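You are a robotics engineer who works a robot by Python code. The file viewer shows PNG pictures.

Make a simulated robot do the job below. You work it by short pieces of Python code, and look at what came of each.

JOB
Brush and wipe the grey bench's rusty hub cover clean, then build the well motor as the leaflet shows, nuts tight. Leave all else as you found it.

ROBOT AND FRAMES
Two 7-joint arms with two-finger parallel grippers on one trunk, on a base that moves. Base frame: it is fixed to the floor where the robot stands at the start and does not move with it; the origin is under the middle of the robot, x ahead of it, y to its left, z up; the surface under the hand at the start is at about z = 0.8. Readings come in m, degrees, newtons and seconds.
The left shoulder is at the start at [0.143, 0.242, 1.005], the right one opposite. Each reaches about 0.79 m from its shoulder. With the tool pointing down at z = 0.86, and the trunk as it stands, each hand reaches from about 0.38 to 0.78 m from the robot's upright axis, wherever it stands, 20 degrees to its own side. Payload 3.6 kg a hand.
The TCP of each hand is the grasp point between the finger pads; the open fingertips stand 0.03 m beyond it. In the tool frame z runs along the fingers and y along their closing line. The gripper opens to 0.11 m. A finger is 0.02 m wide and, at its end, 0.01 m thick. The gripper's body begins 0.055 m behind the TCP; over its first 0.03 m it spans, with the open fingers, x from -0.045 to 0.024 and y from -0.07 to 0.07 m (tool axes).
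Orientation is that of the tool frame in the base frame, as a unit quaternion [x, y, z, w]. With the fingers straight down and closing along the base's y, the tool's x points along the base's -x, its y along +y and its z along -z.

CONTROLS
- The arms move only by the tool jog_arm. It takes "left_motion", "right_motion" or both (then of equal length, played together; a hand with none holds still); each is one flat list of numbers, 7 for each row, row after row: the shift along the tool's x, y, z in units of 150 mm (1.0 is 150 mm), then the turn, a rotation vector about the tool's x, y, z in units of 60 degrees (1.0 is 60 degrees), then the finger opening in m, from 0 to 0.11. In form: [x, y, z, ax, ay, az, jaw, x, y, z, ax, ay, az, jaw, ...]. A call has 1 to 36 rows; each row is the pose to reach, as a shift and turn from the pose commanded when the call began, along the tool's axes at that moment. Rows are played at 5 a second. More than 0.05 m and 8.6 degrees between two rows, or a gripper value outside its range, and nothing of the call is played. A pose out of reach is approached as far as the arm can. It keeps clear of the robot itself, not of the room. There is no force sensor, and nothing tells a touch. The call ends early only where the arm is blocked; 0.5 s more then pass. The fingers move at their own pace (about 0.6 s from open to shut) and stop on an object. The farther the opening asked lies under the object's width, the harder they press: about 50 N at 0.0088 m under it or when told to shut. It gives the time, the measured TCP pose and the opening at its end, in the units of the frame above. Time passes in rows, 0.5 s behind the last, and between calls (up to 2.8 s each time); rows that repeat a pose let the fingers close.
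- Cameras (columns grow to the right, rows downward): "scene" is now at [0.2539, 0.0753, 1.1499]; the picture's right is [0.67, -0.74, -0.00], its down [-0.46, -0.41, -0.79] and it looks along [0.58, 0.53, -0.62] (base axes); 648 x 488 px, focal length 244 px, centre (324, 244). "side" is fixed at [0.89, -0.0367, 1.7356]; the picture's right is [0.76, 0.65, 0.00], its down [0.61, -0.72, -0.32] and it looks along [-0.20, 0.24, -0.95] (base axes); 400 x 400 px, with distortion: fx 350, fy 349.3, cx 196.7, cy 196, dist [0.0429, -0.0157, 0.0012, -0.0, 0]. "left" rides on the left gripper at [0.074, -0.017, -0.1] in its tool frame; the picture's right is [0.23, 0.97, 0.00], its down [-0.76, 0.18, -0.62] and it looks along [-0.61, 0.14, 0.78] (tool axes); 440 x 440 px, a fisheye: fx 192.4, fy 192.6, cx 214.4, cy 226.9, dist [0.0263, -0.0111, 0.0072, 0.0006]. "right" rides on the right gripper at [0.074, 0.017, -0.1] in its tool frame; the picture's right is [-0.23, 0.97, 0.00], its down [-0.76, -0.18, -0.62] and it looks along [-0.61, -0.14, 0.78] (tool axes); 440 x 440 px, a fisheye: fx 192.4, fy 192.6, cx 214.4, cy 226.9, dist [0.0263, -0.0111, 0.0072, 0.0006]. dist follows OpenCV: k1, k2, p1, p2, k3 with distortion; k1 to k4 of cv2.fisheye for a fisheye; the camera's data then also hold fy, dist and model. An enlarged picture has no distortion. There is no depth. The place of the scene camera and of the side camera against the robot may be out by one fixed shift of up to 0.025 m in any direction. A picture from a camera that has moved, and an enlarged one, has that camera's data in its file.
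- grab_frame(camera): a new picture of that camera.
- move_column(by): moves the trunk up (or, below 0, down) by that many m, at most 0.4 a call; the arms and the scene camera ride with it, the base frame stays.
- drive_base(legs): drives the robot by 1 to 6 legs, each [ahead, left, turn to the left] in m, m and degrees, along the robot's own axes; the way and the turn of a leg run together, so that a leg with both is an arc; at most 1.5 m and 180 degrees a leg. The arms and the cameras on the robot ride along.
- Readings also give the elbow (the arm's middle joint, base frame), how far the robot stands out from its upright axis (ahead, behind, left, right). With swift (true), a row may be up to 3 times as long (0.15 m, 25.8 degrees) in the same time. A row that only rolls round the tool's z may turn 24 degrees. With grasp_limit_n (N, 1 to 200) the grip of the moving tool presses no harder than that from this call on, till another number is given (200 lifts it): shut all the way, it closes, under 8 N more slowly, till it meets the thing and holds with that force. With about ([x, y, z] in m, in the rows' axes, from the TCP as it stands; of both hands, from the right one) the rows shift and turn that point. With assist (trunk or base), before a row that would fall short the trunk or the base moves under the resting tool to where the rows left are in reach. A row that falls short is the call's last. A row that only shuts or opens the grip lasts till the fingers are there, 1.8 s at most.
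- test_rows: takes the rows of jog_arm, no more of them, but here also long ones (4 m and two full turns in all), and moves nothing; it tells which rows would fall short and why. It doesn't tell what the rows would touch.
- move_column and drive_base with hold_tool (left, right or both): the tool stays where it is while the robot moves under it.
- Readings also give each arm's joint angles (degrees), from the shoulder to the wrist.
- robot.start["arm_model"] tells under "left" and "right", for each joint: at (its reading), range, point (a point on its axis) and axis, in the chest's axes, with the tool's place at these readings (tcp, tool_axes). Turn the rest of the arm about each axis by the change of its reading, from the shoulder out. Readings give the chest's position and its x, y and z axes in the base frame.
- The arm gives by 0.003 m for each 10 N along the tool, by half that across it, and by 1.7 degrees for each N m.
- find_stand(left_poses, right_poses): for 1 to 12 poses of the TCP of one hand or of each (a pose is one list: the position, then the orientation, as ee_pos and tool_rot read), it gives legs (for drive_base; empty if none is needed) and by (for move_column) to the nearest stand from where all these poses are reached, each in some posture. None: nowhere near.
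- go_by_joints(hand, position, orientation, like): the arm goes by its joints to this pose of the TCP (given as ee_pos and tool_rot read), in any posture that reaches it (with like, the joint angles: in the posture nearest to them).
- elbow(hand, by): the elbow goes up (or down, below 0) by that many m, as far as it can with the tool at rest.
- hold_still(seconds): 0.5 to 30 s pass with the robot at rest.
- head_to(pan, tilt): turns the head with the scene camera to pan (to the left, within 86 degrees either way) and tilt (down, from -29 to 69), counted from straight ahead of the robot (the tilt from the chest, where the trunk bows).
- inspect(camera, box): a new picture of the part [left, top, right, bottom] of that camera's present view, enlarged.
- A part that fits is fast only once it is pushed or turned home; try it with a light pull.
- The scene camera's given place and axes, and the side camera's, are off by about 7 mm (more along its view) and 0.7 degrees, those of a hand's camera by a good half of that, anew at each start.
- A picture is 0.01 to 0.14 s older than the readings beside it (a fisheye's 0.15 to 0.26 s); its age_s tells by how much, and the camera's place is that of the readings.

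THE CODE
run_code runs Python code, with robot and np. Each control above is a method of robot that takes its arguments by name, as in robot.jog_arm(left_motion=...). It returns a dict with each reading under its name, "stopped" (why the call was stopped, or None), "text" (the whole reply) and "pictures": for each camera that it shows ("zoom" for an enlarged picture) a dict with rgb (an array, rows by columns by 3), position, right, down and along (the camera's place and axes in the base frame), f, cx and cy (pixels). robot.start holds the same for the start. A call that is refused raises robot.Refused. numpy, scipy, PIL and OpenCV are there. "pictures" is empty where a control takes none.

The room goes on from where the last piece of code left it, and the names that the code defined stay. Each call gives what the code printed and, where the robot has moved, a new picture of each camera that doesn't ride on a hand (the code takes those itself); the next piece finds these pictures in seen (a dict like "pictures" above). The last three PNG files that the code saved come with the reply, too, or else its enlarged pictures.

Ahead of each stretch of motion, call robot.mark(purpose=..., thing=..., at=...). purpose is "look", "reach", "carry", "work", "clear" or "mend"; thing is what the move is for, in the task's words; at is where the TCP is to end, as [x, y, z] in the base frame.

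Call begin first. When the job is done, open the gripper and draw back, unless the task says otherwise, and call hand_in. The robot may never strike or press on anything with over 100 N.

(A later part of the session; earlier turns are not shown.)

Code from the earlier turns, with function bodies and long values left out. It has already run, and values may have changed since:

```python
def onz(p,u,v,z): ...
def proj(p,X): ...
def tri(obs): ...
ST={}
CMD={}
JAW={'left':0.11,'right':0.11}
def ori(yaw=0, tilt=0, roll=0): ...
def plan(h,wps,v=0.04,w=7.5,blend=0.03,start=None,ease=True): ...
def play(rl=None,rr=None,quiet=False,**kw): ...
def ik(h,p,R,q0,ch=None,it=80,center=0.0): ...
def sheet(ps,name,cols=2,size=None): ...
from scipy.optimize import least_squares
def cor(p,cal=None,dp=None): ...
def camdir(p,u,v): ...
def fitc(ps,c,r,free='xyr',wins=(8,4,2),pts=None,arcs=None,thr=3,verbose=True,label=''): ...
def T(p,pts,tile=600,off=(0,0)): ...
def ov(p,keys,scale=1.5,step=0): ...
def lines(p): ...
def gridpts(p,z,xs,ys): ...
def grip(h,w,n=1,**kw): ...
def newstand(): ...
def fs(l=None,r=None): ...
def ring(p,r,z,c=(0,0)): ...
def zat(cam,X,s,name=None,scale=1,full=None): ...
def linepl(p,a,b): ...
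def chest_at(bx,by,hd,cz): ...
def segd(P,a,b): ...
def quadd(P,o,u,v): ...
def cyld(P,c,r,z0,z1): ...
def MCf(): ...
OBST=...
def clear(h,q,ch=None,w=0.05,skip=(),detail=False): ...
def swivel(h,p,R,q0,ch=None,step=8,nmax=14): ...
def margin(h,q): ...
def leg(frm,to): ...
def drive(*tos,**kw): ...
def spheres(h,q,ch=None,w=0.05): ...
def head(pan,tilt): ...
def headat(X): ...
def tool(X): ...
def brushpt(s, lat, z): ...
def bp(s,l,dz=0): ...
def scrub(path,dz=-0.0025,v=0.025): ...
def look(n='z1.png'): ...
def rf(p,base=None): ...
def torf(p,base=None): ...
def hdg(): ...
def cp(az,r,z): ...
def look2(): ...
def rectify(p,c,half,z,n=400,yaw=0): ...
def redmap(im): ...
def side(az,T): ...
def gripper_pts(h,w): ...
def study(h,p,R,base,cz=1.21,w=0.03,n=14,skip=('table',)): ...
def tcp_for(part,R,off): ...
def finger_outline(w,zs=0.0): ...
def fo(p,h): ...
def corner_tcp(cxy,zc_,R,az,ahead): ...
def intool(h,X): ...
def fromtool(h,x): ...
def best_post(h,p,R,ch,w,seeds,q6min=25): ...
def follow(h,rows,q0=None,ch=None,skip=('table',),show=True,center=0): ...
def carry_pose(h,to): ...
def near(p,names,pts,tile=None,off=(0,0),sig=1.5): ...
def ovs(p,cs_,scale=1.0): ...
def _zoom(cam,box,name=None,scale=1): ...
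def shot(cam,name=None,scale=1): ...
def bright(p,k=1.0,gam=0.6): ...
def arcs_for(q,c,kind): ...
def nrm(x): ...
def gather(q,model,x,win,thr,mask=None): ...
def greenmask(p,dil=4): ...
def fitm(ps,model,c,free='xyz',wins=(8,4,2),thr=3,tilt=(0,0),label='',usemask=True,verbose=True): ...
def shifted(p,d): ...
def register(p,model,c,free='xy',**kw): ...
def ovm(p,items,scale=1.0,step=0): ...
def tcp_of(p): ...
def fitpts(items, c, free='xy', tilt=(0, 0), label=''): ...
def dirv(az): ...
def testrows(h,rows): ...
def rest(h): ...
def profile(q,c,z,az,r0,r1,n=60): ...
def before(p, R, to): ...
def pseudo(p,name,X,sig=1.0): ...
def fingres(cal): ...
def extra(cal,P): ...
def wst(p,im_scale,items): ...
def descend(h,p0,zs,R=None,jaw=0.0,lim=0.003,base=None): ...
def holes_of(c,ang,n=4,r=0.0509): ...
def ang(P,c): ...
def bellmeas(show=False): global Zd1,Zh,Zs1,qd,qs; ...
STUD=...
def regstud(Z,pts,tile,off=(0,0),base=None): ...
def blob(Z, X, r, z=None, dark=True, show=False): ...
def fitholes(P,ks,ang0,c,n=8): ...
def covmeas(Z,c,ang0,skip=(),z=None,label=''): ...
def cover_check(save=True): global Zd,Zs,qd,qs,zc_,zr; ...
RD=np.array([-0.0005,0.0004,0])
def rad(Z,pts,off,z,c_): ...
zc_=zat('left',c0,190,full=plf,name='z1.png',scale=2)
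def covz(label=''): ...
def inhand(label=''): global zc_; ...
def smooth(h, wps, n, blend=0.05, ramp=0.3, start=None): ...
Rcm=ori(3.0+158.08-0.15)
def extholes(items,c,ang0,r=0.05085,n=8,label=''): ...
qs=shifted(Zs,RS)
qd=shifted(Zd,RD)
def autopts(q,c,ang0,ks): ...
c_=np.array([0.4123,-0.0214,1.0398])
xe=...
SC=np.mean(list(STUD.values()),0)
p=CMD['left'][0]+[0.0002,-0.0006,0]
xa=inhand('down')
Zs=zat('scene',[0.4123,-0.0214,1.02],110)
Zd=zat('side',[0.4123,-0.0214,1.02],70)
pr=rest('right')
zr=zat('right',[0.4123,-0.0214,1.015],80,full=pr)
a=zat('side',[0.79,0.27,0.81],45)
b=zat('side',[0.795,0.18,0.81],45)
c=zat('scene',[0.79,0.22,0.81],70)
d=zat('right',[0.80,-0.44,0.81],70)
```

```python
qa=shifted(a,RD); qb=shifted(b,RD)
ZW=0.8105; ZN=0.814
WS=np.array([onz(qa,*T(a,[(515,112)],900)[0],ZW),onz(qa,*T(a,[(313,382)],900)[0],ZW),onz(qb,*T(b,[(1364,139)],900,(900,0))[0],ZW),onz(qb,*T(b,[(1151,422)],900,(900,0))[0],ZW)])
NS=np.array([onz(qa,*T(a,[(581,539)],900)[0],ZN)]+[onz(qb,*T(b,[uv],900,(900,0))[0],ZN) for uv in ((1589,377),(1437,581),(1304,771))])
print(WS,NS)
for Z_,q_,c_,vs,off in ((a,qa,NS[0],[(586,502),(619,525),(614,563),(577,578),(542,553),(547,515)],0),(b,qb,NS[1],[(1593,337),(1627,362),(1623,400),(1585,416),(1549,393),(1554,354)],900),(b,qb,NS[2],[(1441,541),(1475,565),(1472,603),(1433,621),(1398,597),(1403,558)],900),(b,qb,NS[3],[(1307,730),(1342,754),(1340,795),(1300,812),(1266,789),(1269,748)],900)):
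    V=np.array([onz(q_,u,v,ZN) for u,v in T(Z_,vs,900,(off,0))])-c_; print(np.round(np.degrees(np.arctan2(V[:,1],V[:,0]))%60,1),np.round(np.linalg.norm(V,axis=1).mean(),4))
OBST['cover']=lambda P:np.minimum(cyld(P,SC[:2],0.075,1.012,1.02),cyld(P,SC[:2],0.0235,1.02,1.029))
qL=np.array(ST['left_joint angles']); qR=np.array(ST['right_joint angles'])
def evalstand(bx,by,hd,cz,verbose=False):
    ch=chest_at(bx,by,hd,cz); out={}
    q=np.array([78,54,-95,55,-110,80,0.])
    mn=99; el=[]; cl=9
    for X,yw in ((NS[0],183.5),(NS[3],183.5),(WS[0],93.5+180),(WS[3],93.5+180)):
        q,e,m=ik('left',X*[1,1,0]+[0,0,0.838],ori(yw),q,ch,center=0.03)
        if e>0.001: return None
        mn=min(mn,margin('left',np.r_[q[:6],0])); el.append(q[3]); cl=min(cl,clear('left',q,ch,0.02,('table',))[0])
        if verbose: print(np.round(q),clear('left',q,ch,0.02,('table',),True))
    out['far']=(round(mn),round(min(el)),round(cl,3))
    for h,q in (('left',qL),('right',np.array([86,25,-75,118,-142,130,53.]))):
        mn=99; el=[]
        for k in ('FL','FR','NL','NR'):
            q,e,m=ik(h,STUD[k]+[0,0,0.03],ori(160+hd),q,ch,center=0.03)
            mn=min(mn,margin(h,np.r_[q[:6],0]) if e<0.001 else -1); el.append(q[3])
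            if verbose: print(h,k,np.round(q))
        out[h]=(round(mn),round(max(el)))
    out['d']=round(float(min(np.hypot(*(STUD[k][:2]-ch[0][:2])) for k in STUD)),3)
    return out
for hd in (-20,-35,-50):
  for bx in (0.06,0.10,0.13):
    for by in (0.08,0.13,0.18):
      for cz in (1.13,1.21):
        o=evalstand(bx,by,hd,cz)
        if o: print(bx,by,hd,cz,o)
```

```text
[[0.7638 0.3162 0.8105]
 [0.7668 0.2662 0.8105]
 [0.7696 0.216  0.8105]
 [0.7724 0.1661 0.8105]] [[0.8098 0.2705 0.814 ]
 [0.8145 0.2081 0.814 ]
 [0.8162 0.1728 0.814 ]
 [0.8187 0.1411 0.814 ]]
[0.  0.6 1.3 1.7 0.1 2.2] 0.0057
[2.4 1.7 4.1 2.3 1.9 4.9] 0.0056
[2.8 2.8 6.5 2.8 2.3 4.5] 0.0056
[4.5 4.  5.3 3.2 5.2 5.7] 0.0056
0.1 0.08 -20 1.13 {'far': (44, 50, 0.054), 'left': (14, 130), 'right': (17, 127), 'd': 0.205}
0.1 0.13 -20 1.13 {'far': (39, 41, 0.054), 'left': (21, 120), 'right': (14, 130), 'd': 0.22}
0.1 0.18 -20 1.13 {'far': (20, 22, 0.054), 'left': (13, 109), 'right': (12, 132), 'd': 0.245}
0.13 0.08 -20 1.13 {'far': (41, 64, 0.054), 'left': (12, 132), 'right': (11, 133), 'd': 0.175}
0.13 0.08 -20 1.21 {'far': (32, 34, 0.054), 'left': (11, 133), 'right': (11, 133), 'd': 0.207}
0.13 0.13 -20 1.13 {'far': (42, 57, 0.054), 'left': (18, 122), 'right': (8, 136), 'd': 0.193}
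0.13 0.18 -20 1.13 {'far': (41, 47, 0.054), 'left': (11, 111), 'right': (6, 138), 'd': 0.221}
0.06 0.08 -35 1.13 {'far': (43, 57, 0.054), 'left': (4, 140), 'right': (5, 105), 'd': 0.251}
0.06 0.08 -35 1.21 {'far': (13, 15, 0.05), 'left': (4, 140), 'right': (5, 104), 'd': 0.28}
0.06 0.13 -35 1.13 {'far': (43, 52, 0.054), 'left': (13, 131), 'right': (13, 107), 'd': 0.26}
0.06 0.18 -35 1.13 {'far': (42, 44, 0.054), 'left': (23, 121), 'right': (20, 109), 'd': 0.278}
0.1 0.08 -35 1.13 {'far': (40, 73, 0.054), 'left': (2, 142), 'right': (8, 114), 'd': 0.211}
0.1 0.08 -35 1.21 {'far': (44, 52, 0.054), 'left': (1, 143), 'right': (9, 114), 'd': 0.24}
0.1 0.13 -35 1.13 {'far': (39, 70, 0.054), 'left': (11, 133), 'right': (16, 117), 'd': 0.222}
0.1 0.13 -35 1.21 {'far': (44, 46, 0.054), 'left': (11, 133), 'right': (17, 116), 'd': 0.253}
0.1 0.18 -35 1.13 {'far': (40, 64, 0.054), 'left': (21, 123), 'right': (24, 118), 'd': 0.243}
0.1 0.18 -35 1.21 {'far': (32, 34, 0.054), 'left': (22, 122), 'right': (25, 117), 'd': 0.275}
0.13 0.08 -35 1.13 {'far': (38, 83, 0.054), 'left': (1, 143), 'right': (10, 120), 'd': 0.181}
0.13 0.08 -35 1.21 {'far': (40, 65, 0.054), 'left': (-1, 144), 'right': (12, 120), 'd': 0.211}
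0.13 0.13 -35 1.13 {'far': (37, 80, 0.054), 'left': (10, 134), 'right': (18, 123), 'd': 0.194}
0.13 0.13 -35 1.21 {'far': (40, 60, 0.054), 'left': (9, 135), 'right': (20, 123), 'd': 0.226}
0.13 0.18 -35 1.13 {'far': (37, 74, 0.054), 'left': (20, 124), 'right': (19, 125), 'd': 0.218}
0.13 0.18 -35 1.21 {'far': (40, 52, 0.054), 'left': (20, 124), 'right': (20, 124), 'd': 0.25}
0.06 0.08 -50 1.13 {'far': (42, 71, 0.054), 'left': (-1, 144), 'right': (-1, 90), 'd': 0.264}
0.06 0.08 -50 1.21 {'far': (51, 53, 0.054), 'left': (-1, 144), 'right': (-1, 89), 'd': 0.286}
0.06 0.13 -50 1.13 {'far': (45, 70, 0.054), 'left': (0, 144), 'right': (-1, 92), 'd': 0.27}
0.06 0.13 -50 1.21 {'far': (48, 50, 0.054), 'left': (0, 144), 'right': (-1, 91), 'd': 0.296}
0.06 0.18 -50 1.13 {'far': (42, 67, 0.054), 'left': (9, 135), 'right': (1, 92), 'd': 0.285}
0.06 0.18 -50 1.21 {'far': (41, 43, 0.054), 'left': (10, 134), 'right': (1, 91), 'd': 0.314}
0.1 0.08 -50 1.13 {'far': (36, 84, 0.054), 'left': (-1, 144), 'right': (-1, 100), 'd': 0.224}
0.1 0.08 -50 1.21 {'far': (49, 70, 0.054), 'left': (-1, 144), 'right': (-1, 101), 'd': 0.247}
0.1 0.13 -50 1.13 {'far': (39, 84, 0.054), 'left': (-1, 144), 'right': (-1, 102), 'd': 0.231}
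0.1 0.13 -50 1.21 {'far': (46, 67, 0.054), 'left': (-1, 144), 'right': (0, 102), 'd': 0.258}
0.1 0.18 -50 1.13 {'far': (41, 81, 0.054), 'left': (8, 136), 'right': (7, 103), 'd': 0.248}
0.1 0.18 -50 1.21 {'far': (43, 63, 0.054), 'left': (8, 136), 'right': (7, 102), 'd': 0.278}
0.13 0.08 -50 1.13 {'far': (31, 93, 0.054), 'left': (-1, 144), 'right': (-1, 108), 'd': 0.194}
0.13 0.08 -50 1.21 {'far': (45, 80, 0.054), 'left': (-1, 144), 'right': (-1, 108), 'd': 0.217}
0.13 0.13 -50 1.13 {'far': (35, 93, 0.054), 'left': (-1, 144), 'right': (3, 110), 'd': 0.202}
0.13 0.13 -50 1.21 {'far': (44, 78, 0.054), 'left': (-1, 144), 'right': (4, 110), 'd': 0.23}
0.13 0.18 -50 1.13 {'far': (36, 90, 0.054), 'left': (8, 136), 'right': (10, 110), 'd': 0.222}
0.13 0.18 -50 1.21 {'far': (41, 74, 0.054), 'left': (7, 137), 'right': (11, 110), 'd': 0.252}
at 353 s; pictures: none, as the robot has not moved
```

```python
AS3=(0.105,0.178,-37.0)
ch=chest_at(*AS3,1.214)
print(evalstand(*AS3,1.214,True))
pl=rf(torf(np.array([0.412,-0.021,1.09])),AS3); Rl=ori(160.9-31.9)
print(pl)
for yw in (93.5,273.5):
  for W in (WS[3],WS[0]):
    rl=plan('left',[(np.array([0.50,0.12,1.08]),ori(129+(yw-129)*0.4),0.03),(W*[1,1,0]+[-0.03,0.01,0.93],ori(yw),0.026),(W*[1,1,0]+[0,0,0.837],ori(yw),0.026)],start=(pl,Rl))
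    print(yw,end=' '); q=follow('left',rl,q0=qL,ch=ch,skip=('table','rotor') )
    print('    ',clear('left',q,ch,0.026,('table',),True))
```

```text
[  77.   58.  -94.   62. -112.   78.   23.] {'leaf': (0.188, 0.174), 'strut': (0.201, 0.259), 'rotor': (0.116, 0.183), 'studs': (0.387, 0.327), 'flange': (0.365, 0.403), 'stator': (0.392, 0.352), 'wall': (-0.012, 0.054), 'wrench': (0.549, 0.603), 'brush': (0.15, 0.236), 'bell': (0.372, 0.309), 'cover': (0.375, 0.305)}
[  80.   36.  -96.   42. -111.   82.   23.] {'leaf': (0.119, 0.092), 'strut': (0.114, 0.173), 'rotor': (0.144, 0.192), 'studs': (0.341, 0.28), 'flange': (0.316, 0.352), 'stator': (0.343, 0.306), 'wall': (-0.013, 0.054), 'wrench': (0.422, 0.484), 'brush': (0.051, 0.159), 'bell': (0.321, 0.263), 'cover': (0.321, 0.26)}
[  69.   70.  -88.   80. -117.   77.  119.] {'leaf': (0.206, 0.192), 'strut': (0.255, 0.279), 'rotor': (0.061, 0.162), 'studs': (0.367, 0.327), 'flange': (0.348, 0.397), 'stator': (0.375, 0.355), 'wall': (0.071, 0.097), 'wrench': (0.62, 0.646), 'brush': (0.219, 0.274), 'bell': (0.355, 0.312), 'cover': (0.358, 0.307)}
[  76.   49.  -90.   67. -121.   83.  127.] {'leaf': (0.094, 0.074), 'strut': (0.118, 0.158), 'rotor': (0.075, 0.17), 'studs': (0.283, 0.308), 'flange': (0.261, 0.323), 'stator': (0.287, 0.315), 'wall': (0.072, 0.098), 'wrench': (0.472, 0.506), 'brush': (0.086, 0.173), 'bell': (0.27, 0.283), 'cover': (0.273, 0.283)}
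left FL [ 109.   28.  -95.  120. -113.  103.   39.]
left FR [ 111.   17.  -99.  104. -109.   99.   35.]
left NL [ 113.   19.  -96.  125. -108.   97.   55.]
left NR [ 114.    9.  -99.  108. -105.   95.   48.]
right FL [ 102.    0.  -87.   97. -122.  113.   80.]
right FR [ 108.    9.  -95.   97. -112.  104.   75.]
right NL [ 110.    7.  -94.  115. -109.   99.   96.]
right NR [ 113.   18.  -98.  116. -107.   97.   86.]
{'far': (40, 42, 0.054), 'left': (19, 125), 'right': (23, 116), 'd': 0.272}
[ 0.3656 -0.108   1.09  ]
93.5 end q [  83.   48. -103.   67. -111.   76.  -51.] min margin 13 max err 0.0000 {'leaf': (0.007, 0.06), 'studs': (0.022, 0.194), 'stator': (0.076, 0.249), 'wall': (0.072, 0.098), 'bell': (0.041, 0.213), 'cover': (0.026, 0.198)}
     {'leaf': (0.094, 0.074), 'strut': (0.114, 0.157), 'rotor': (0.074, 0.17), 'studs': (0.282, 0.308), 'flange': (0.26, 0.323), 'stator': (0.287, 0.315), 'wall': (0.072, 0.098), 'wrench': (0.42, 0.505), 'brush': (0.089, 0.172), 'bell': (0.27, 0.283), 'cover': (0.273, 0.283)}
93.5 end q [  86.   69. -111.   80. -107.   69.  -58.] min margin 12 max err 0.0000 {'leaf': (0.056, 0.143), 'studs': (0.022, 0.194), 'stator': (0.077, 0.249), 'wall': (0.071, 0.097), 'bell': (0.041, 0.213), 'cover': (0.026, 0.198)}
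     {'leaf': (0.178, 0.193), 'strut': (0.214, 0.278), 'rotor': (0.06, 0.161), 'studs': (0.367, 0.327), 'flange': (0.347, 0.397), 'stator': (0.375, 0.355), 'wall': (0.071, 0.097), 'wrench': (0.564, 0.646), 'brush': (0.185, 0.273), 'bell': (0.355, 0.312), 'cover': (0.358, 0.307)}
273.5 end q [  69.   48.  -77.   67. -130.   89.  123.] min margin 13 max err 0.0000 {'leaf': (0.006, 0.06), 'studs': (0.021, 0.193), 'stator': (0.076, 0.248), 'wall': (0.072, 0.098), 'bell': (0.041, 0.213), 'cover': (0.026, 0.198)}
     {'leaf': (0.094, 0.074), 'strut': (0.118, 0.157), 'rotor': (0.074, 0.167), 'studs': (0.283, 0.308), 'flange': (0.261, 0.323), 'stator': (0.287, 0.315), 'wall': (0.072, 0.098), 'wrench': (0.472, 0.505), 'brush': (0.085, 0.172), 'bell': (0.27, 0.283), 'cover': (0.273, 0.283)}
273.5 end q [  68.   70.  -86.   80. -117.   77.  119.] min margin 12 max err 0.0000 {'leaf': (0.067, 0.143), 'studs': (0.021, 0.193), 'stator': (0.076, 0.248), 'wall': (0.071, 0.097), 'bell': (0.041, 0.213), 'cover': (0.026, 0.198)}
     {'leaf': (0.206, 0.193), 'strut': (0.254, 0.278), 'rotor': (0.06, 0.161), 'studs': (0.367, 0.327), 'flange': (0.347, 0.397), 'stator': (0.375, 0.355), 'wall': (0.071, 0.097), 'wrench': (0.62, 0.646), 'brush': (0.218, 0.273), 'bell': (0.355, 0.312), 'cover': (0.358, 0.307)}
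at 353 s; pictures: none, as the robot has not moved
```

```python
p=CMD['left'][0]+[0,0,0.005]
mid=rf(torf(np.array([0.53,0.14,1.085]),AS3)); print(mid)
rl=[(p,Rcm,0.04),(p,Rcm,0.056),(p+[0,0,0.003],Rcm,0.056)]
J_=JAW['left']; JAW['left']=0.056
rl+=plan('left',[(p+[0,0,0.04],Rcm,0.056),(mid,ori(93.5+31.9+10),0.026)],start=rl[-1][:2],blend=0.03); JAW['left']=J_
follow('left',rl[4:])
print(fs(l=[(WS[0]*[1,1,0]+[0,0,0.837],ori(93.5)),(WS[3]*[1,1,0]+[0,0,0.837],ori(93.5)),(NS[3]*[1,1,0]+[0,0,0.839],ori(123.5)),(STUD['NL']+[0,0,0.03],ori(140)),(STUD['NR']+[0,0,0.03],ori(140))]))
if testrows('left',rl):
    robot.mark(purpose='clear',thing='hub cover',at=[float(v) for v in mid])
    r=play(rl=rl)
    robot.mark(purpose='reach',thing='washer',at=[float(WS[3][0]),float(WS[3][1]),0.837])
    r=drive(AS3)
    print(r['text'])
```

```text
[0.4205 0.2764 1.085 ]
end q [ 113.   59.  -94.  131. -114.  112.   -5.] min margin 13 max err 0.0000 {'studs': (0.031, 0.201), 'bell': (0.047, 0.219), 'cover': (0.031, 0.203)}
([[0.075, 0.15, 0.0], [0.0, 0.0, -60.0]], 0.0)
left every row is in reach
left t=356.5 pos [0.4203 0.2753 1.0847] err mm [-0.2 -1.1 -0.3] rot err [-0.04 -0.11 -0.07] w 0.026 q [113.4, 58.9, -94.2, 131.0, -114.0, 111.9, -4.3]
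legs [[  0.028   0.113 -31.9  ]] -> [0.106, 0.1756, -36.9] stopped None t 358.7
clock: 358.7
left_ee_pos: [0.5315, 0.1442, 1.085]
left_tool_rot: [0.786, -0.618, 0.001, 0.001]
left_gripper_width: 0.026
left_joint angles: [113.4, 58.9, -94.2, 131.0, -114.0, 111.9, -4.3]
left_elbow: [0.5988, 0.4244, 1.2595]
right_ee_pos: [0.2131, -0.335, 1.0616]
right_tool_rot: [0.969, -0.247, 0.002, 0.0]
right_gripper_width: 0.0611
right_joint angles: [91.6, 74.6, -75.1, 121.8, -128.6, 122.2, -3.0]
right_elbow: [-0.0715, -0.3569, 1.2056]
trunk travel left (down, up): [-0.325, 0.438]
robot x, y, heading: [0.106, 0.1756, -36.9]
stands out: [0.492, 0.301, 0.557, 0.603]
chest position: [0.143, 0.149, 1.2125]
chest axes: [[0.7957, -0.5924, -0.1263], [0.5971, 0.8021, -0.0003], [0.1014, -0.0752, 0.992]]
head pan, tilt: [-6.3, 55.7]
at 359 s; pictures: scene, side
```

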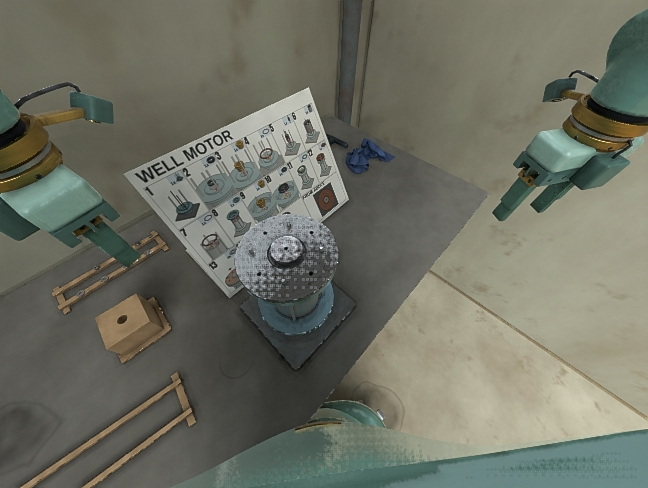

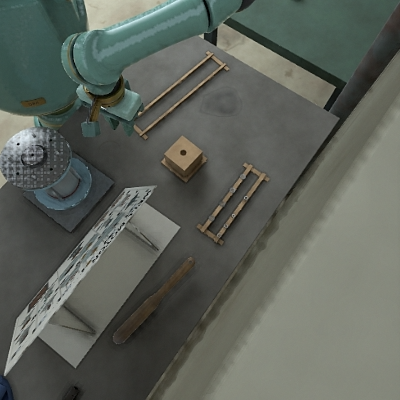

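```python
Rw=ori(93.5)
def go_washer(W,pre=()):
    wps=list(pre)+[(np.array([0.66,max(W[1],0.225),0.99]),ori(97),0.026),(W*[1,1,0]+[-0.01,0.01,0.885],Rw,0.026),(W*[1,1,0]+[0,0,0.852],Rw,0.026)]
    rl=plan('left',wps,blend=0.05); return rl+[rl[-1]]
rl=go_washer(WS[3]); follow('left',rl)
if testrows('left',rl):
    r=play(rl=rl)
    plf=rest('left')
    zh=zat('left',WS[3],70,full=plf); Zw=zat('side',WS[3],30); Zs=zat('scene',SC,115); Zd=zat('side',SC,72)
    sheet([zh,Zw,Zs,Zd],'s1.png',cols=2,size=900)
```

```text
end q [  86.   49. -105.   70. -111.   78.  -50.] min margin 14 max err 0.0000 {'leaf': (0.025, 0.066), 'rotor': (0.069, 0.182), 'wall': (0.072, 0.098)}
left every row is in reach
left t=362.1 pos [0.7758 0.1644 0.8527] err mm [ 3.4 -1.7  0.7] rot err [0.07 0.25 0.06] w 0.026 q [85.4, 48.5, -103.7, 68.6, -111.2, 78.3, -51.2]
left at rest [0.775  0.1645 0.8523] err mm [ 2.6 -1.6  0.3] rot [-0.03  0.18  0.11]
at 362 s; pictures: scene, side, s1.png
```

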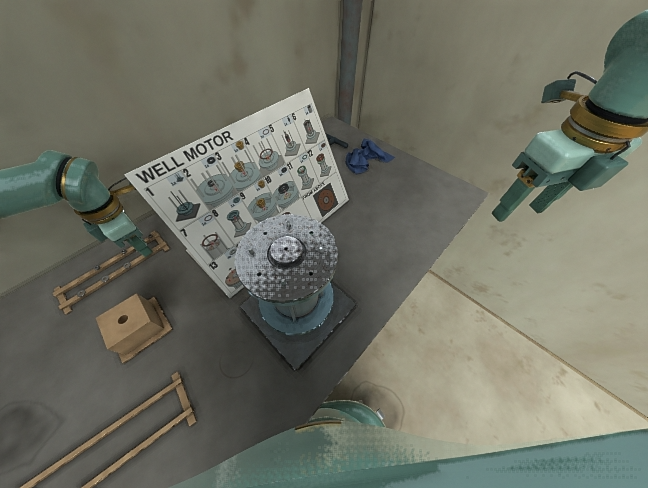

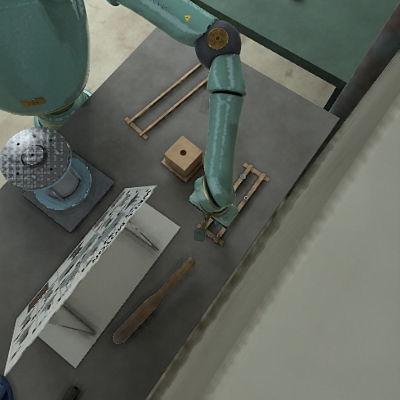

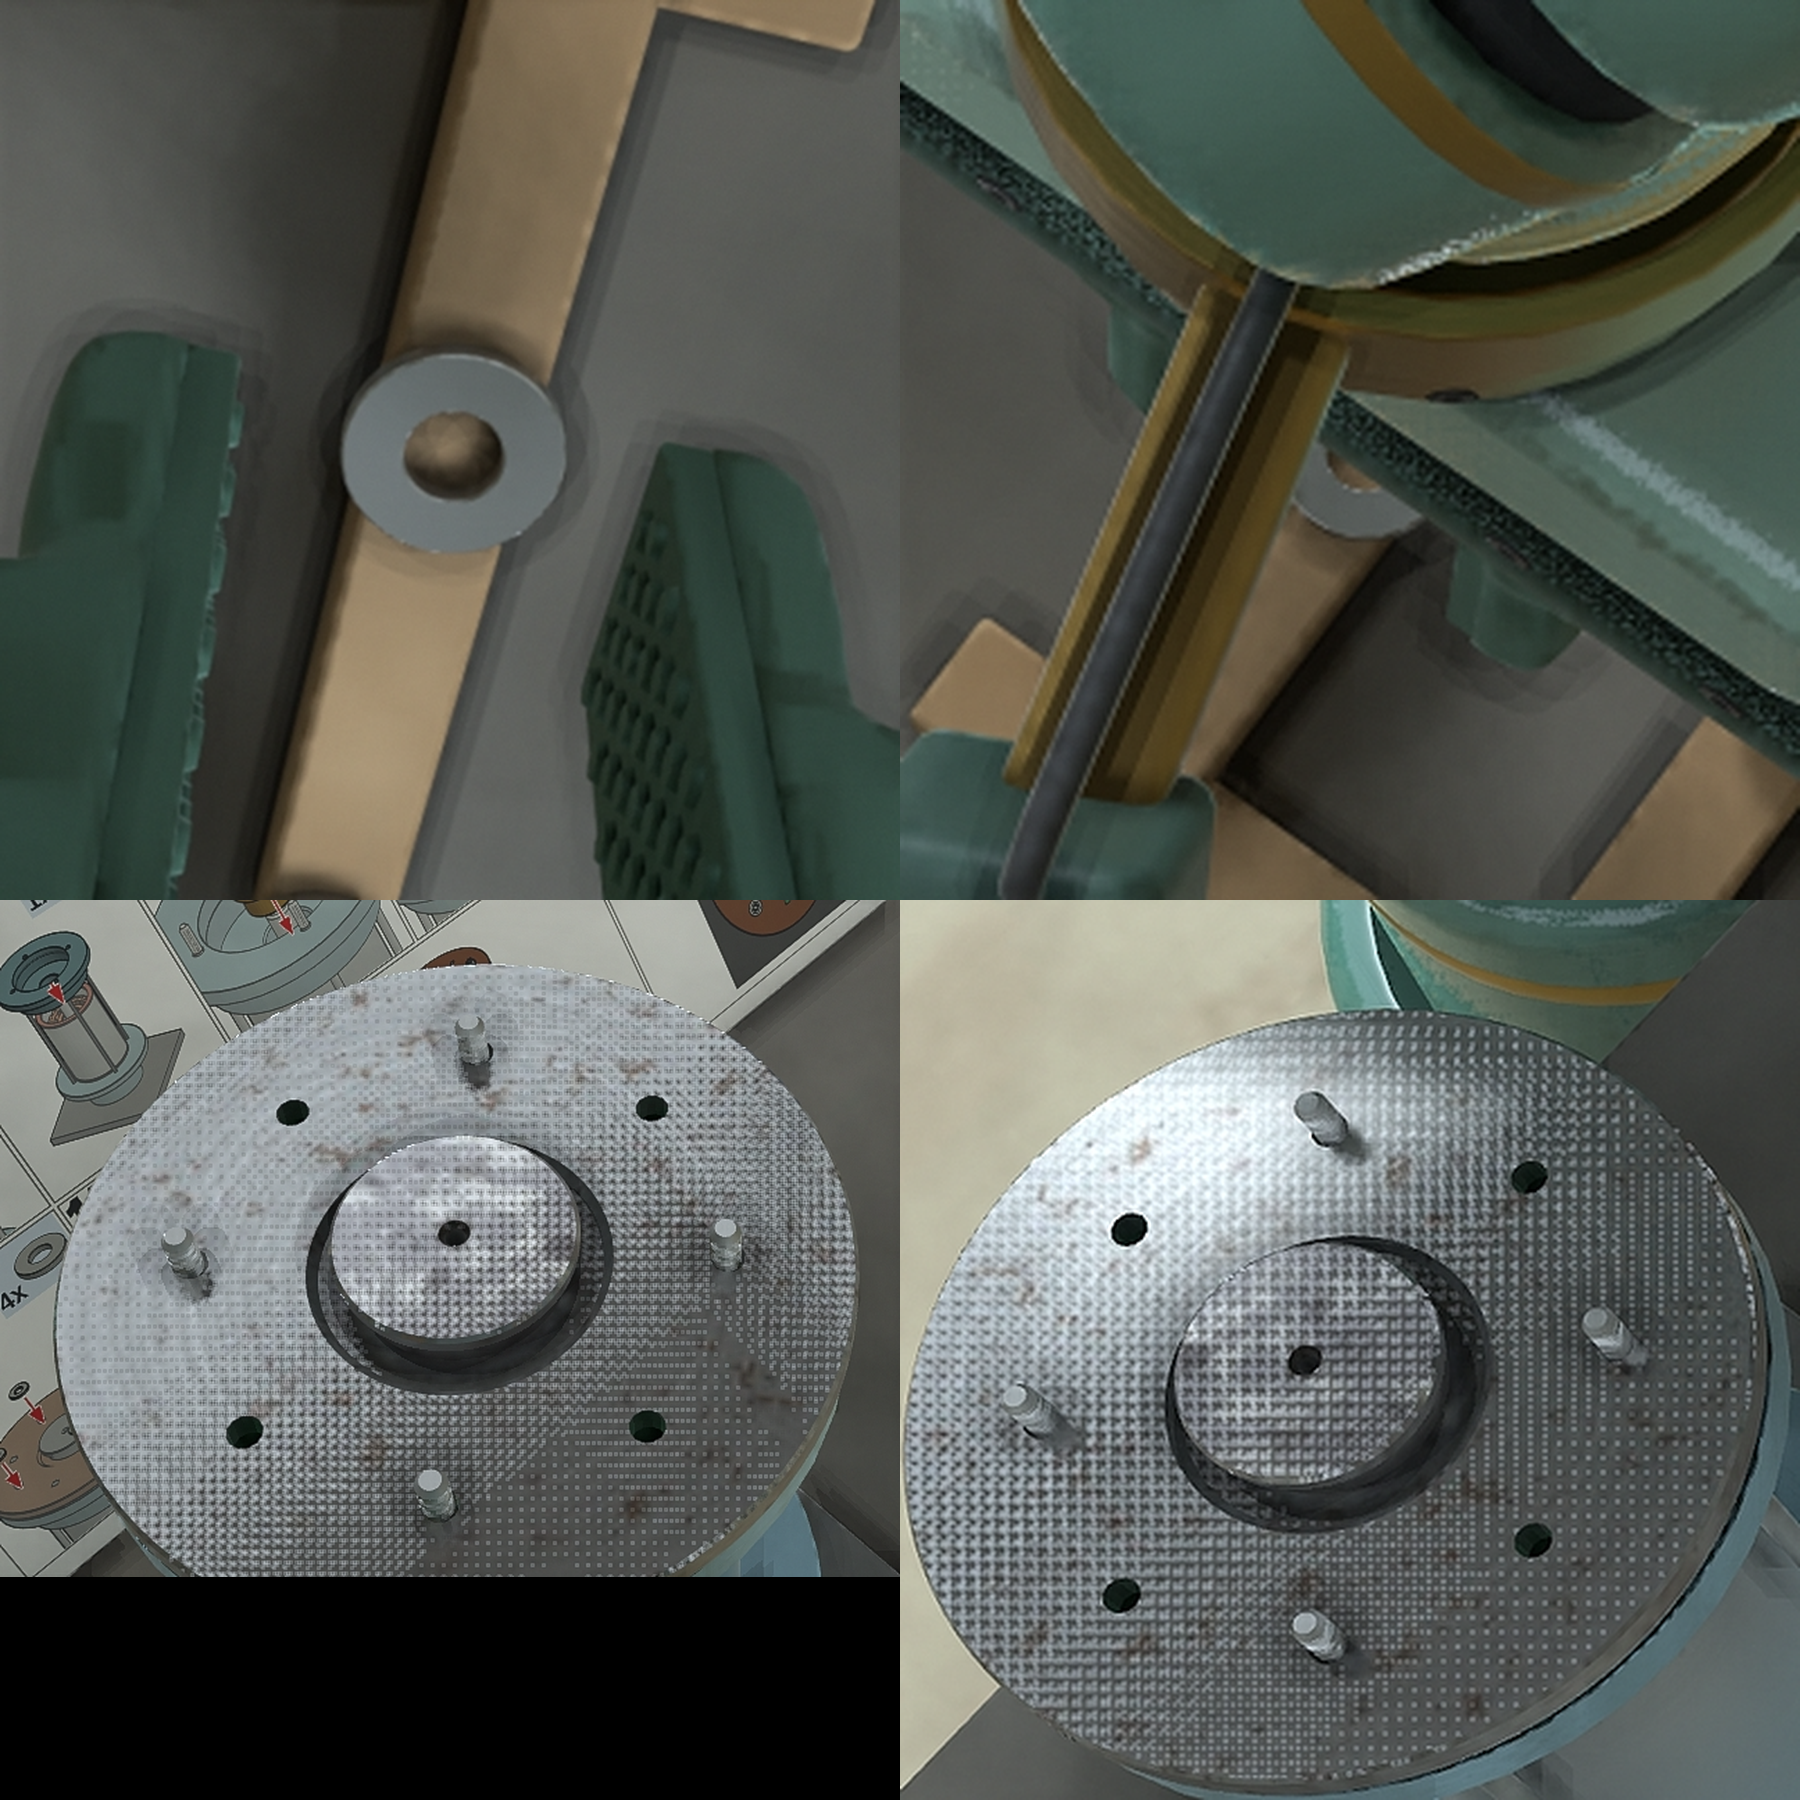

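```python
qs=regstud(Zs,{'FL':(176,1237),'FR':(469,1022),'NL':(430,1480),'NR':(725,1228)},900,(0,900)); qd=regstud(Zd,{'FL':(1596,1320),'FR':(1305,1623),'NL':(1308,1103),'NR':(1016,1397)},900,(900,900))
RS=qs['position']-cor(Zs)['position']; RD=qd['position']-cor(Zd)['position']
xf=extholes([(qs,T(Zs,[(292,1112),(652,1108),(647,1426),(244,1432)],900,(0,900))),(qd,T(Zd,[(1129,1229),(1529,1177),(1533,1540),(1121,1595)],900,(900,900)))],np.array([SC[0],SC[1],1.0197]),3.0,label='cover face')
pts=[(zh,0,0.008,T(zh,[(342,452),(566,452),(454,356),(454,553)],900)),(zh,0,0.0036,T(zh,[(404,455),(504,455),(454,411),(454,499)],900))]
x1=fitpts(pts,WS[3],'xy',label='washer'); x2=fitpts(pts,WS[3],'xyz',label='washer')
print(intool('left',x1[:3]),intool('left',x2[:3]))
WASM=[(0,0.008,'all'),(0,0.0036,'all')]
x3_=fitm([zh],WASM,x1[:3],'xy',usemask=False,wins=(4,2))
# other washers as a scale for the height
zw=zat('left',WS[2],170,full=plf,name='z1.png',scale=2)
```

```text
reg scene [-0.75  0.51  0.  ] [array([ 0.1 , -0.09]), array([-0.14,  0.2 ]), array([ 0.08, -0.09]), array([-0.03, -0.02])]
reg side [-0.3   0.26  0.  ] [array([0.1 , 0.23]), array([0.19, 0.04]), array([-0.05, -0.07]), array([-0.24, -0.2 ])]
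cover face [ 0.412  -0.0218  1.0206  2.9085] res 0.66
   scene [ 0.412  -0.0217  2.9186]
   side [ 0.412  -0.0218  2.8906]
washer [0.7723 0.1651 0.8105] [0. 0.] res [0.7 0.7 1.3 0.5 0.5 0.5 0.  1.1]
washer [0.7718 0.1665 0.8079] [0. 0.] res [-0.2 -0.2  0.5 -0.3  0.1  0.1 -0.3  0.6]
[-0.0007  0.0025  0.0418] [-0.0021  0.0029  0.0444]
 c [0.7723 0.1651 0.8105]  n [[120, 120]] med 0.49 inl 0.94
at 362 s; pictures: z1.png
```

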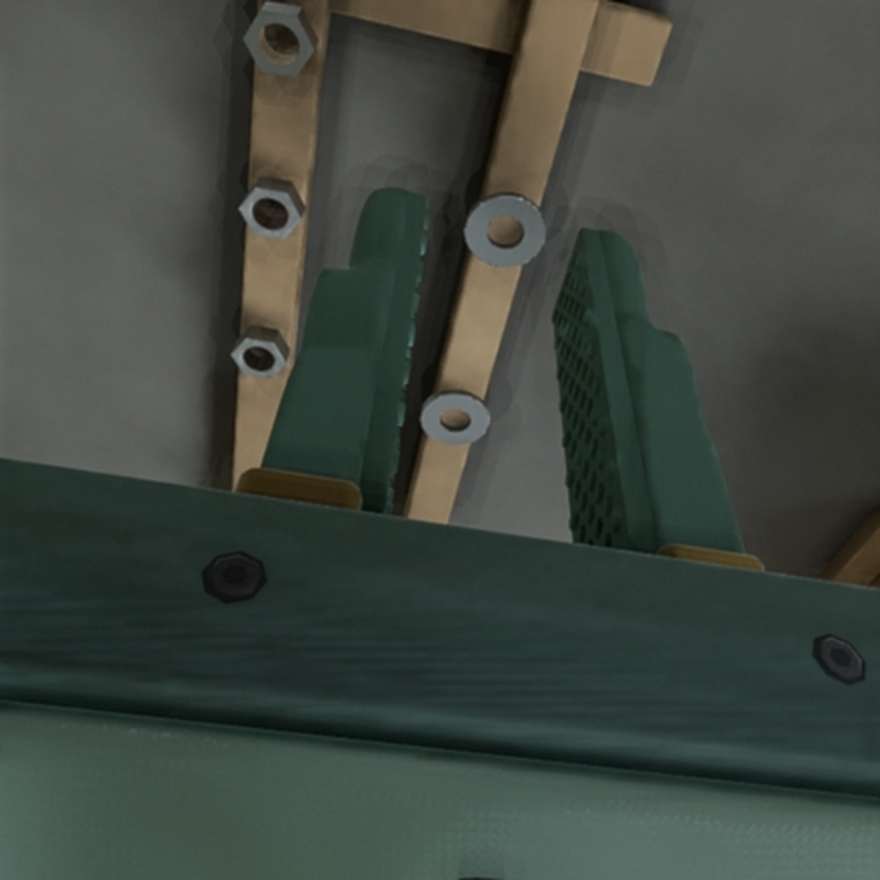

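```python
def fitshift(Z,obs):
    def f(d): q=shifted(Z,d); return np.concatenate([proj(q,X)[0]-np.array(uv) for X,uv in obs])
    s=least_squares(f,np.zeros(3),x_scale=0.001); print('shift mm',np.round(s.x*1000,2),'res',np.round(s.fun,1)); return s.x
d=fitshift(zw,list(zip([WS[3],WS[2],NS[3],NS[2],NS[1]],T(zw,[(505,230),(455,418),(279,40),(270,212),(259,358)],880))))
print('washer in tool',intool('left',WS[3]-d))
```

```text
shift mm [-0.11  1.64 -0.03] res [ 0.4  0.1  0.  -0.1 -0.1  0.3  0.2 -0.3 -0.4 -0.1]
washer in tool [-0.0001  0.0023  0.0418]
at 362 s; pictures: none, as the robot has not moved
```

```python
def pinch(off,depth,R,jaw0,jaw1,lim):
    p0=CMD['left'][0]; p=p0+R.apply([off[0],off[1],off[2]-depth]); dz=p0[2]-p[2]
    rows=[(p+[0,0,dz*0.62],R,jaw0),(p+[0,0,dz*0.2],R,jaw0),(p,R,jaw1),(p,R,0.0),(p,R,0.0)]
    return play(rl=rows,grasp_limit_n=lim)
r=pinch([-0.0003,0.0024,0.0418],0.026,Rw,0.026,0.023,12)
plf=rest('left'); c0=fromtool('left',[0,0,0.026]); zh=zat('left',c0,70,full=plf,name='z1.png',scale=2)
xw=fitm([zh],WASM,c0,'xy',usemask=True,wins=(10,5,2)); print(intool('left',xw[:3]))
```

```text
left t=364.2 pos [0.7722 0.1663 0.836 ] err mm [ 2.3  0.  -0.2] rot err [-0.    0.16 -0.01] w 0.0149 q [83.3, 48.0, -103.4, 67.6, -111.0, 76.1, -50.6]
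left at rest [0.7724 0.1666 0.8369] err mm [2.5 0.3 0.7] rot [-0.07  0.09  0.04]
 c [0.7725 0.1669 0.8109]  n [[70, 120]] med 0.58 inl 0.87
[-0.0004 -0.0001  0.026 ]
at 364 s; pictures: scene, side, z1.png
```

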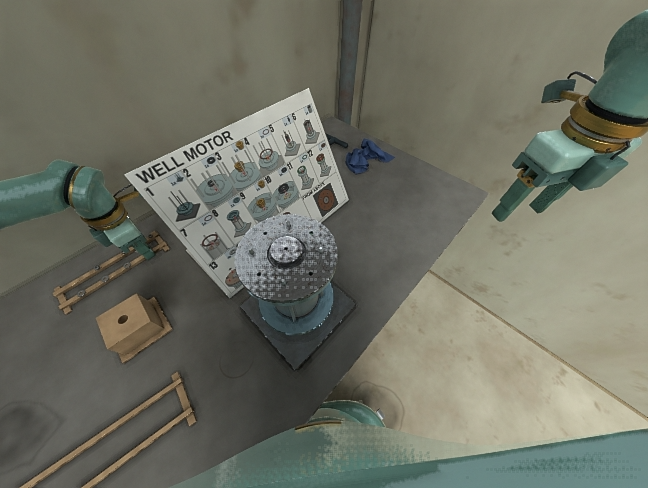

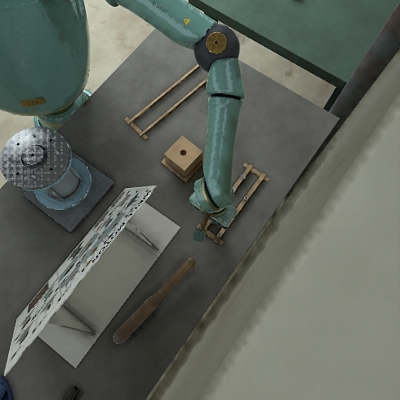

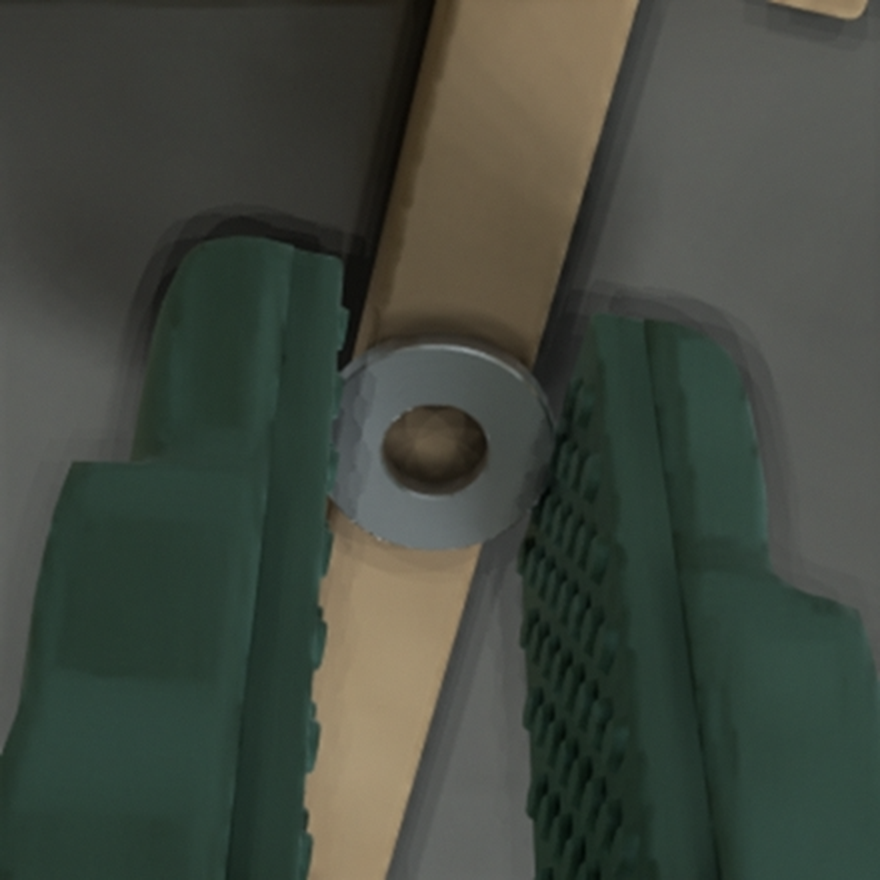

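```python
Rst=ori(150)
def carry_to(S,zh_,corr=(0,0),R=None,jaw=0.0):
    R=R or Rst; p=CMD['left'][0]; H=np.array([S[0]+corr[0],S[1]+corr[1],zh_])
    wps=[(p+[0,0.003,0.05],None,jaw),(np.array([0.65,max(p[1],0.225),1.0]),ori(105),jaw),(np.array([0.50,0.11,1.085]),ori(130),jaw),(H+[0.004,0.008,0.022],R,jaw),(H,R,jaw)]
    rl=plan('left',wps,blend=0.05); e=rl[-1]; return rl[:-1]+[(e[0]+[0,0,0.003],e[1],e[2]),e,e]
rl=carry_to(STUD['FR'],1.061); follow('left',rl)
def look_stud(k,depth,name='s1.png'):
    global zh,Zs,Zd,plf,c0
    plf=rest('left'); c0=fromtool('left',[0,0,depth]); m=c0-[0,0,0.004]
    zh=zat('left',m,70,full=plf); Zs=zat('scene',m,45); Zd=zat('side',m,30)
    if name: sheet([zh,Zs,Zd],name,cols=3,size=630)
if testrows('left',rl):
    robot.mark(purpose='carry',thing='washer',at=[float(STUD['FR'][0]),float(STUD['FR'][1]),1.052])
    r=play(rl=rl); look_stud('FR',0.026)
```

```text
end q [ 103.   17.  -89.  104. -120.  111.   58.] min margin 14 max err 0.0000 {'leaf': (0.033, 0.066), 'rotor': (0.077, 0.184), 'studs': (0.0, 0.17), 'stator': (0.053, 0.225), 'wall': (0.075, 0.101), 'bell': (0.019, 0.191), 'cover': (0.011, 0.176)}
left every row is in reach
left t=368.5 pos [ 0.4506 -0.0571  1.0602] err mm [ 0.7 -1.9 -0.8] rot err [-0.11  0.03  0.2 ] w 0.0149 q [103.6, 17.3, -89.0, 104.3, -119.7, 111.0, 57.9]
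left at rest [ 0.4519 -0.0554  1.0624] err mm [ 2.  -0.2  1.4] rot [-0.25 -0.    0.34]
at 368 s; pictures: scene, side, s1.png
```

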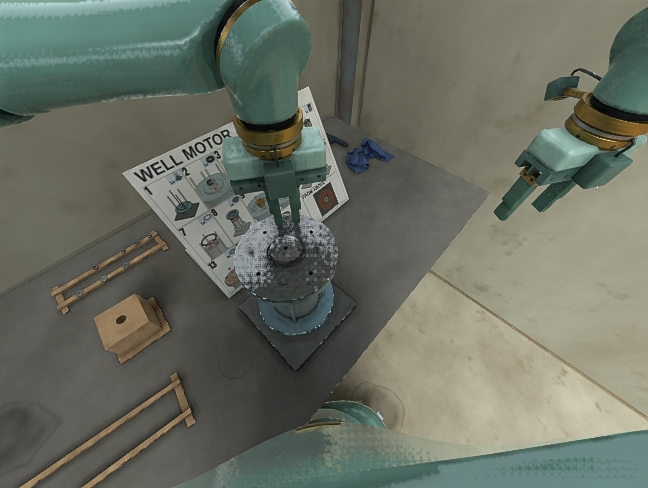

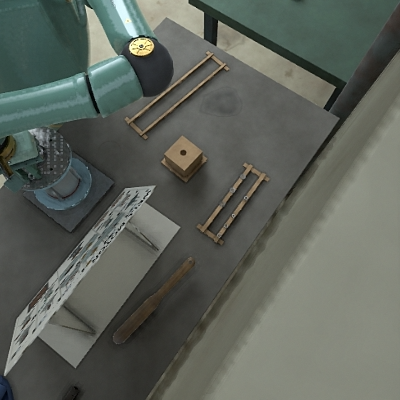

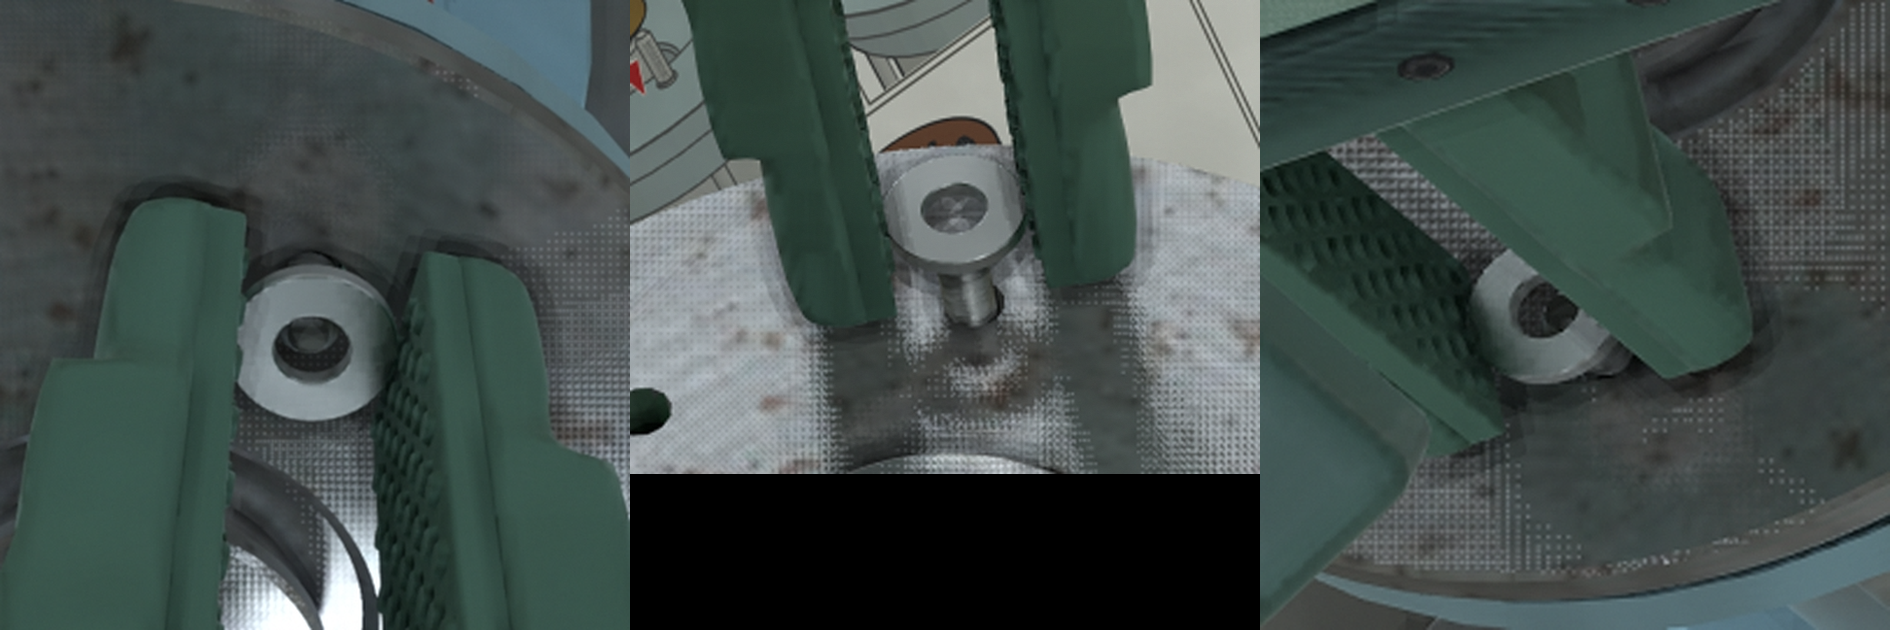

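```python
HOL=holes_of(xf[:3],xf[3],8)[1::2]
def regcover(cam,full=None,size=None,free3=False,verbose=True,d0=None):
    Z=zat(cam,xf[:3],size or {'scene':115,'left':200,'right':200,'side':72}[cam],full=full); q=shifted(Z,np.zeros(3) if d0 is None else d0); obs=[]
    for X in HOL:
        uv=proj(q,X)[0]
        if not(8<uv[0]<Z['rgb'].shape[1]-8 and 8<uv[1]<Z['rgb'].shape[0]-8): continue
        b=blob(q,X,0.0042)
        if b is not None and 0.0058<b[1]<0.0074: obs.append((X,proj(q,b[0])[0]))
    if not obs: print(cam,'no holes'); return None,Z
    n=3 if free3 and len(obs)>=2 else 2
    def f(d): q=shifted(Z,np.r_[d,0][:3]); return np.concatenate([proj(q,X)[0]-uv for X,uv in obs])
    s=least_squares(f,np.zeros(n),x_scale=0.001); d=np.r_[s.x,0][:3]
    if verbose: print(cam,'holes',len(obs),'shift mm',np.round(d*1000,2),'res',np.round(np.abs(s.fun).max(),1))
    return d,Z
dS,Z1=regcover('scene',d0=RS); dH,Z2=regcover('left',full=plf,free3=True)
def ptri(items):
    X,e=tri([(q,)+tuple(uv) for q,uv in items]); print('tri',np.round(X,4),np.round(np.array(e)*1000,2)); return X
X=ptri([(shifted(zh,dH),T(zh,[(312,349)],630)[0]),(shifted(Zs,dS),T(Zs,[(954,208)],630,(630,0))[0]),(shifted(Zd,RD),T(Zd,[(1545,311)],630,(1260,0))[0])])
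print((STUD['FR']-X)*1000, onz(shifted(zh,dH),*T(zh,[(311,333)],630)[0],1.0303)-STUD['FR'])
sheet([Z1,Z2],'s1.png',cols=2,size=700)
```

```text
scene holes 4 shift mm [-0.66  0.4   0.  ] res 0.7
left holes 2 shift mm [-0.31 -1.12 -0.08] res 0.1
tri [ 0.4512 -0.0563  1.0354] [0.29 0.08 0.27]
[-1.2878  1.1341 -5.1017] [-0.0003 -0.0006  0.    ]
at 368 s; pictures: s1.png
```

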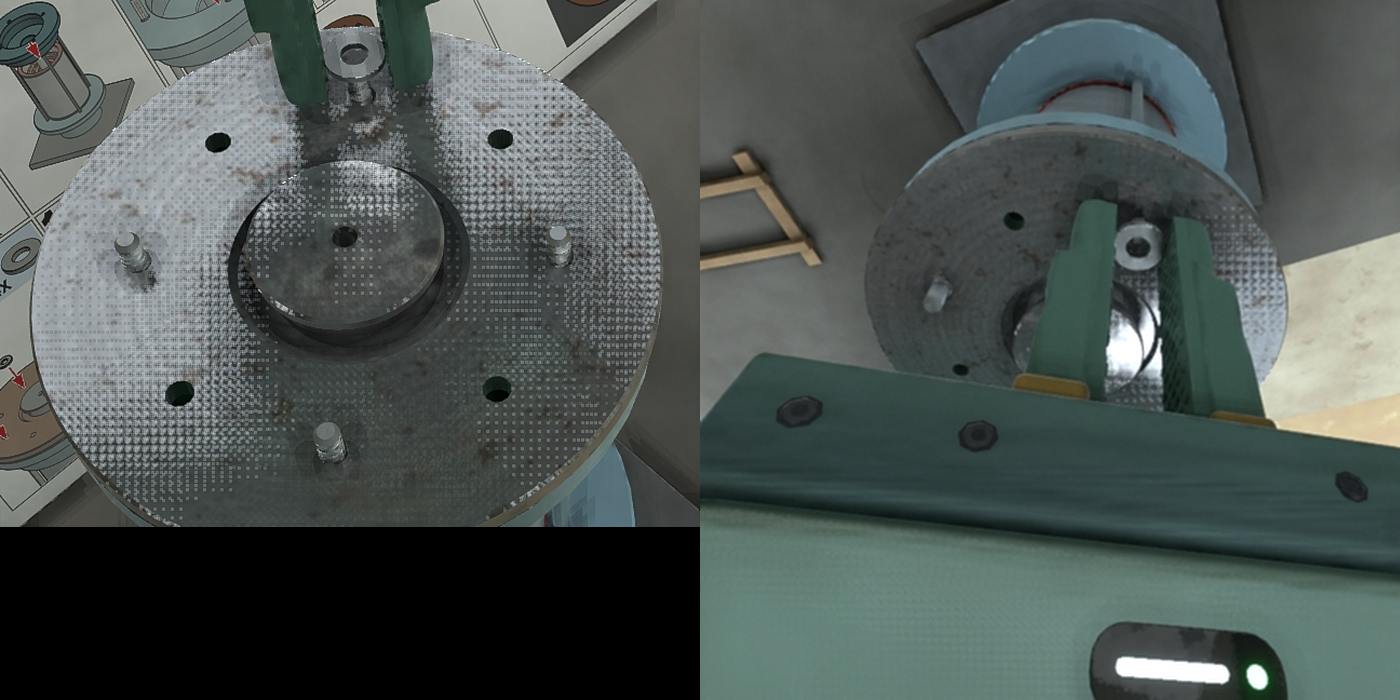

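```python
p=CMD['left'][0]+[-0.0013,0.0009,0]
r=play(rl=[(p+[0,0,z],Rst,0.0) for z in (-0.001,-0.003,-0.0065,-0.0095)])
look_stud('FR',0.026)
```

```text
left t=369.5 pos [ 0.4493 -0.0562  1.0501] err mm [ 0.7 -1.9 -1.4] rot err [-0.11  0.03  0.09] w 0.0149 q [102.5, 17.3, -89.5, 104.8, -120.5, 110.1, 58.7]
left at rest [ 0.4501 -0.0567  1.0507] err mm [ 1.5 -2.4 -0.8] rot [-0.33 -0.    0.25]
at 370 s; pictures: scene, side, s1.png
```

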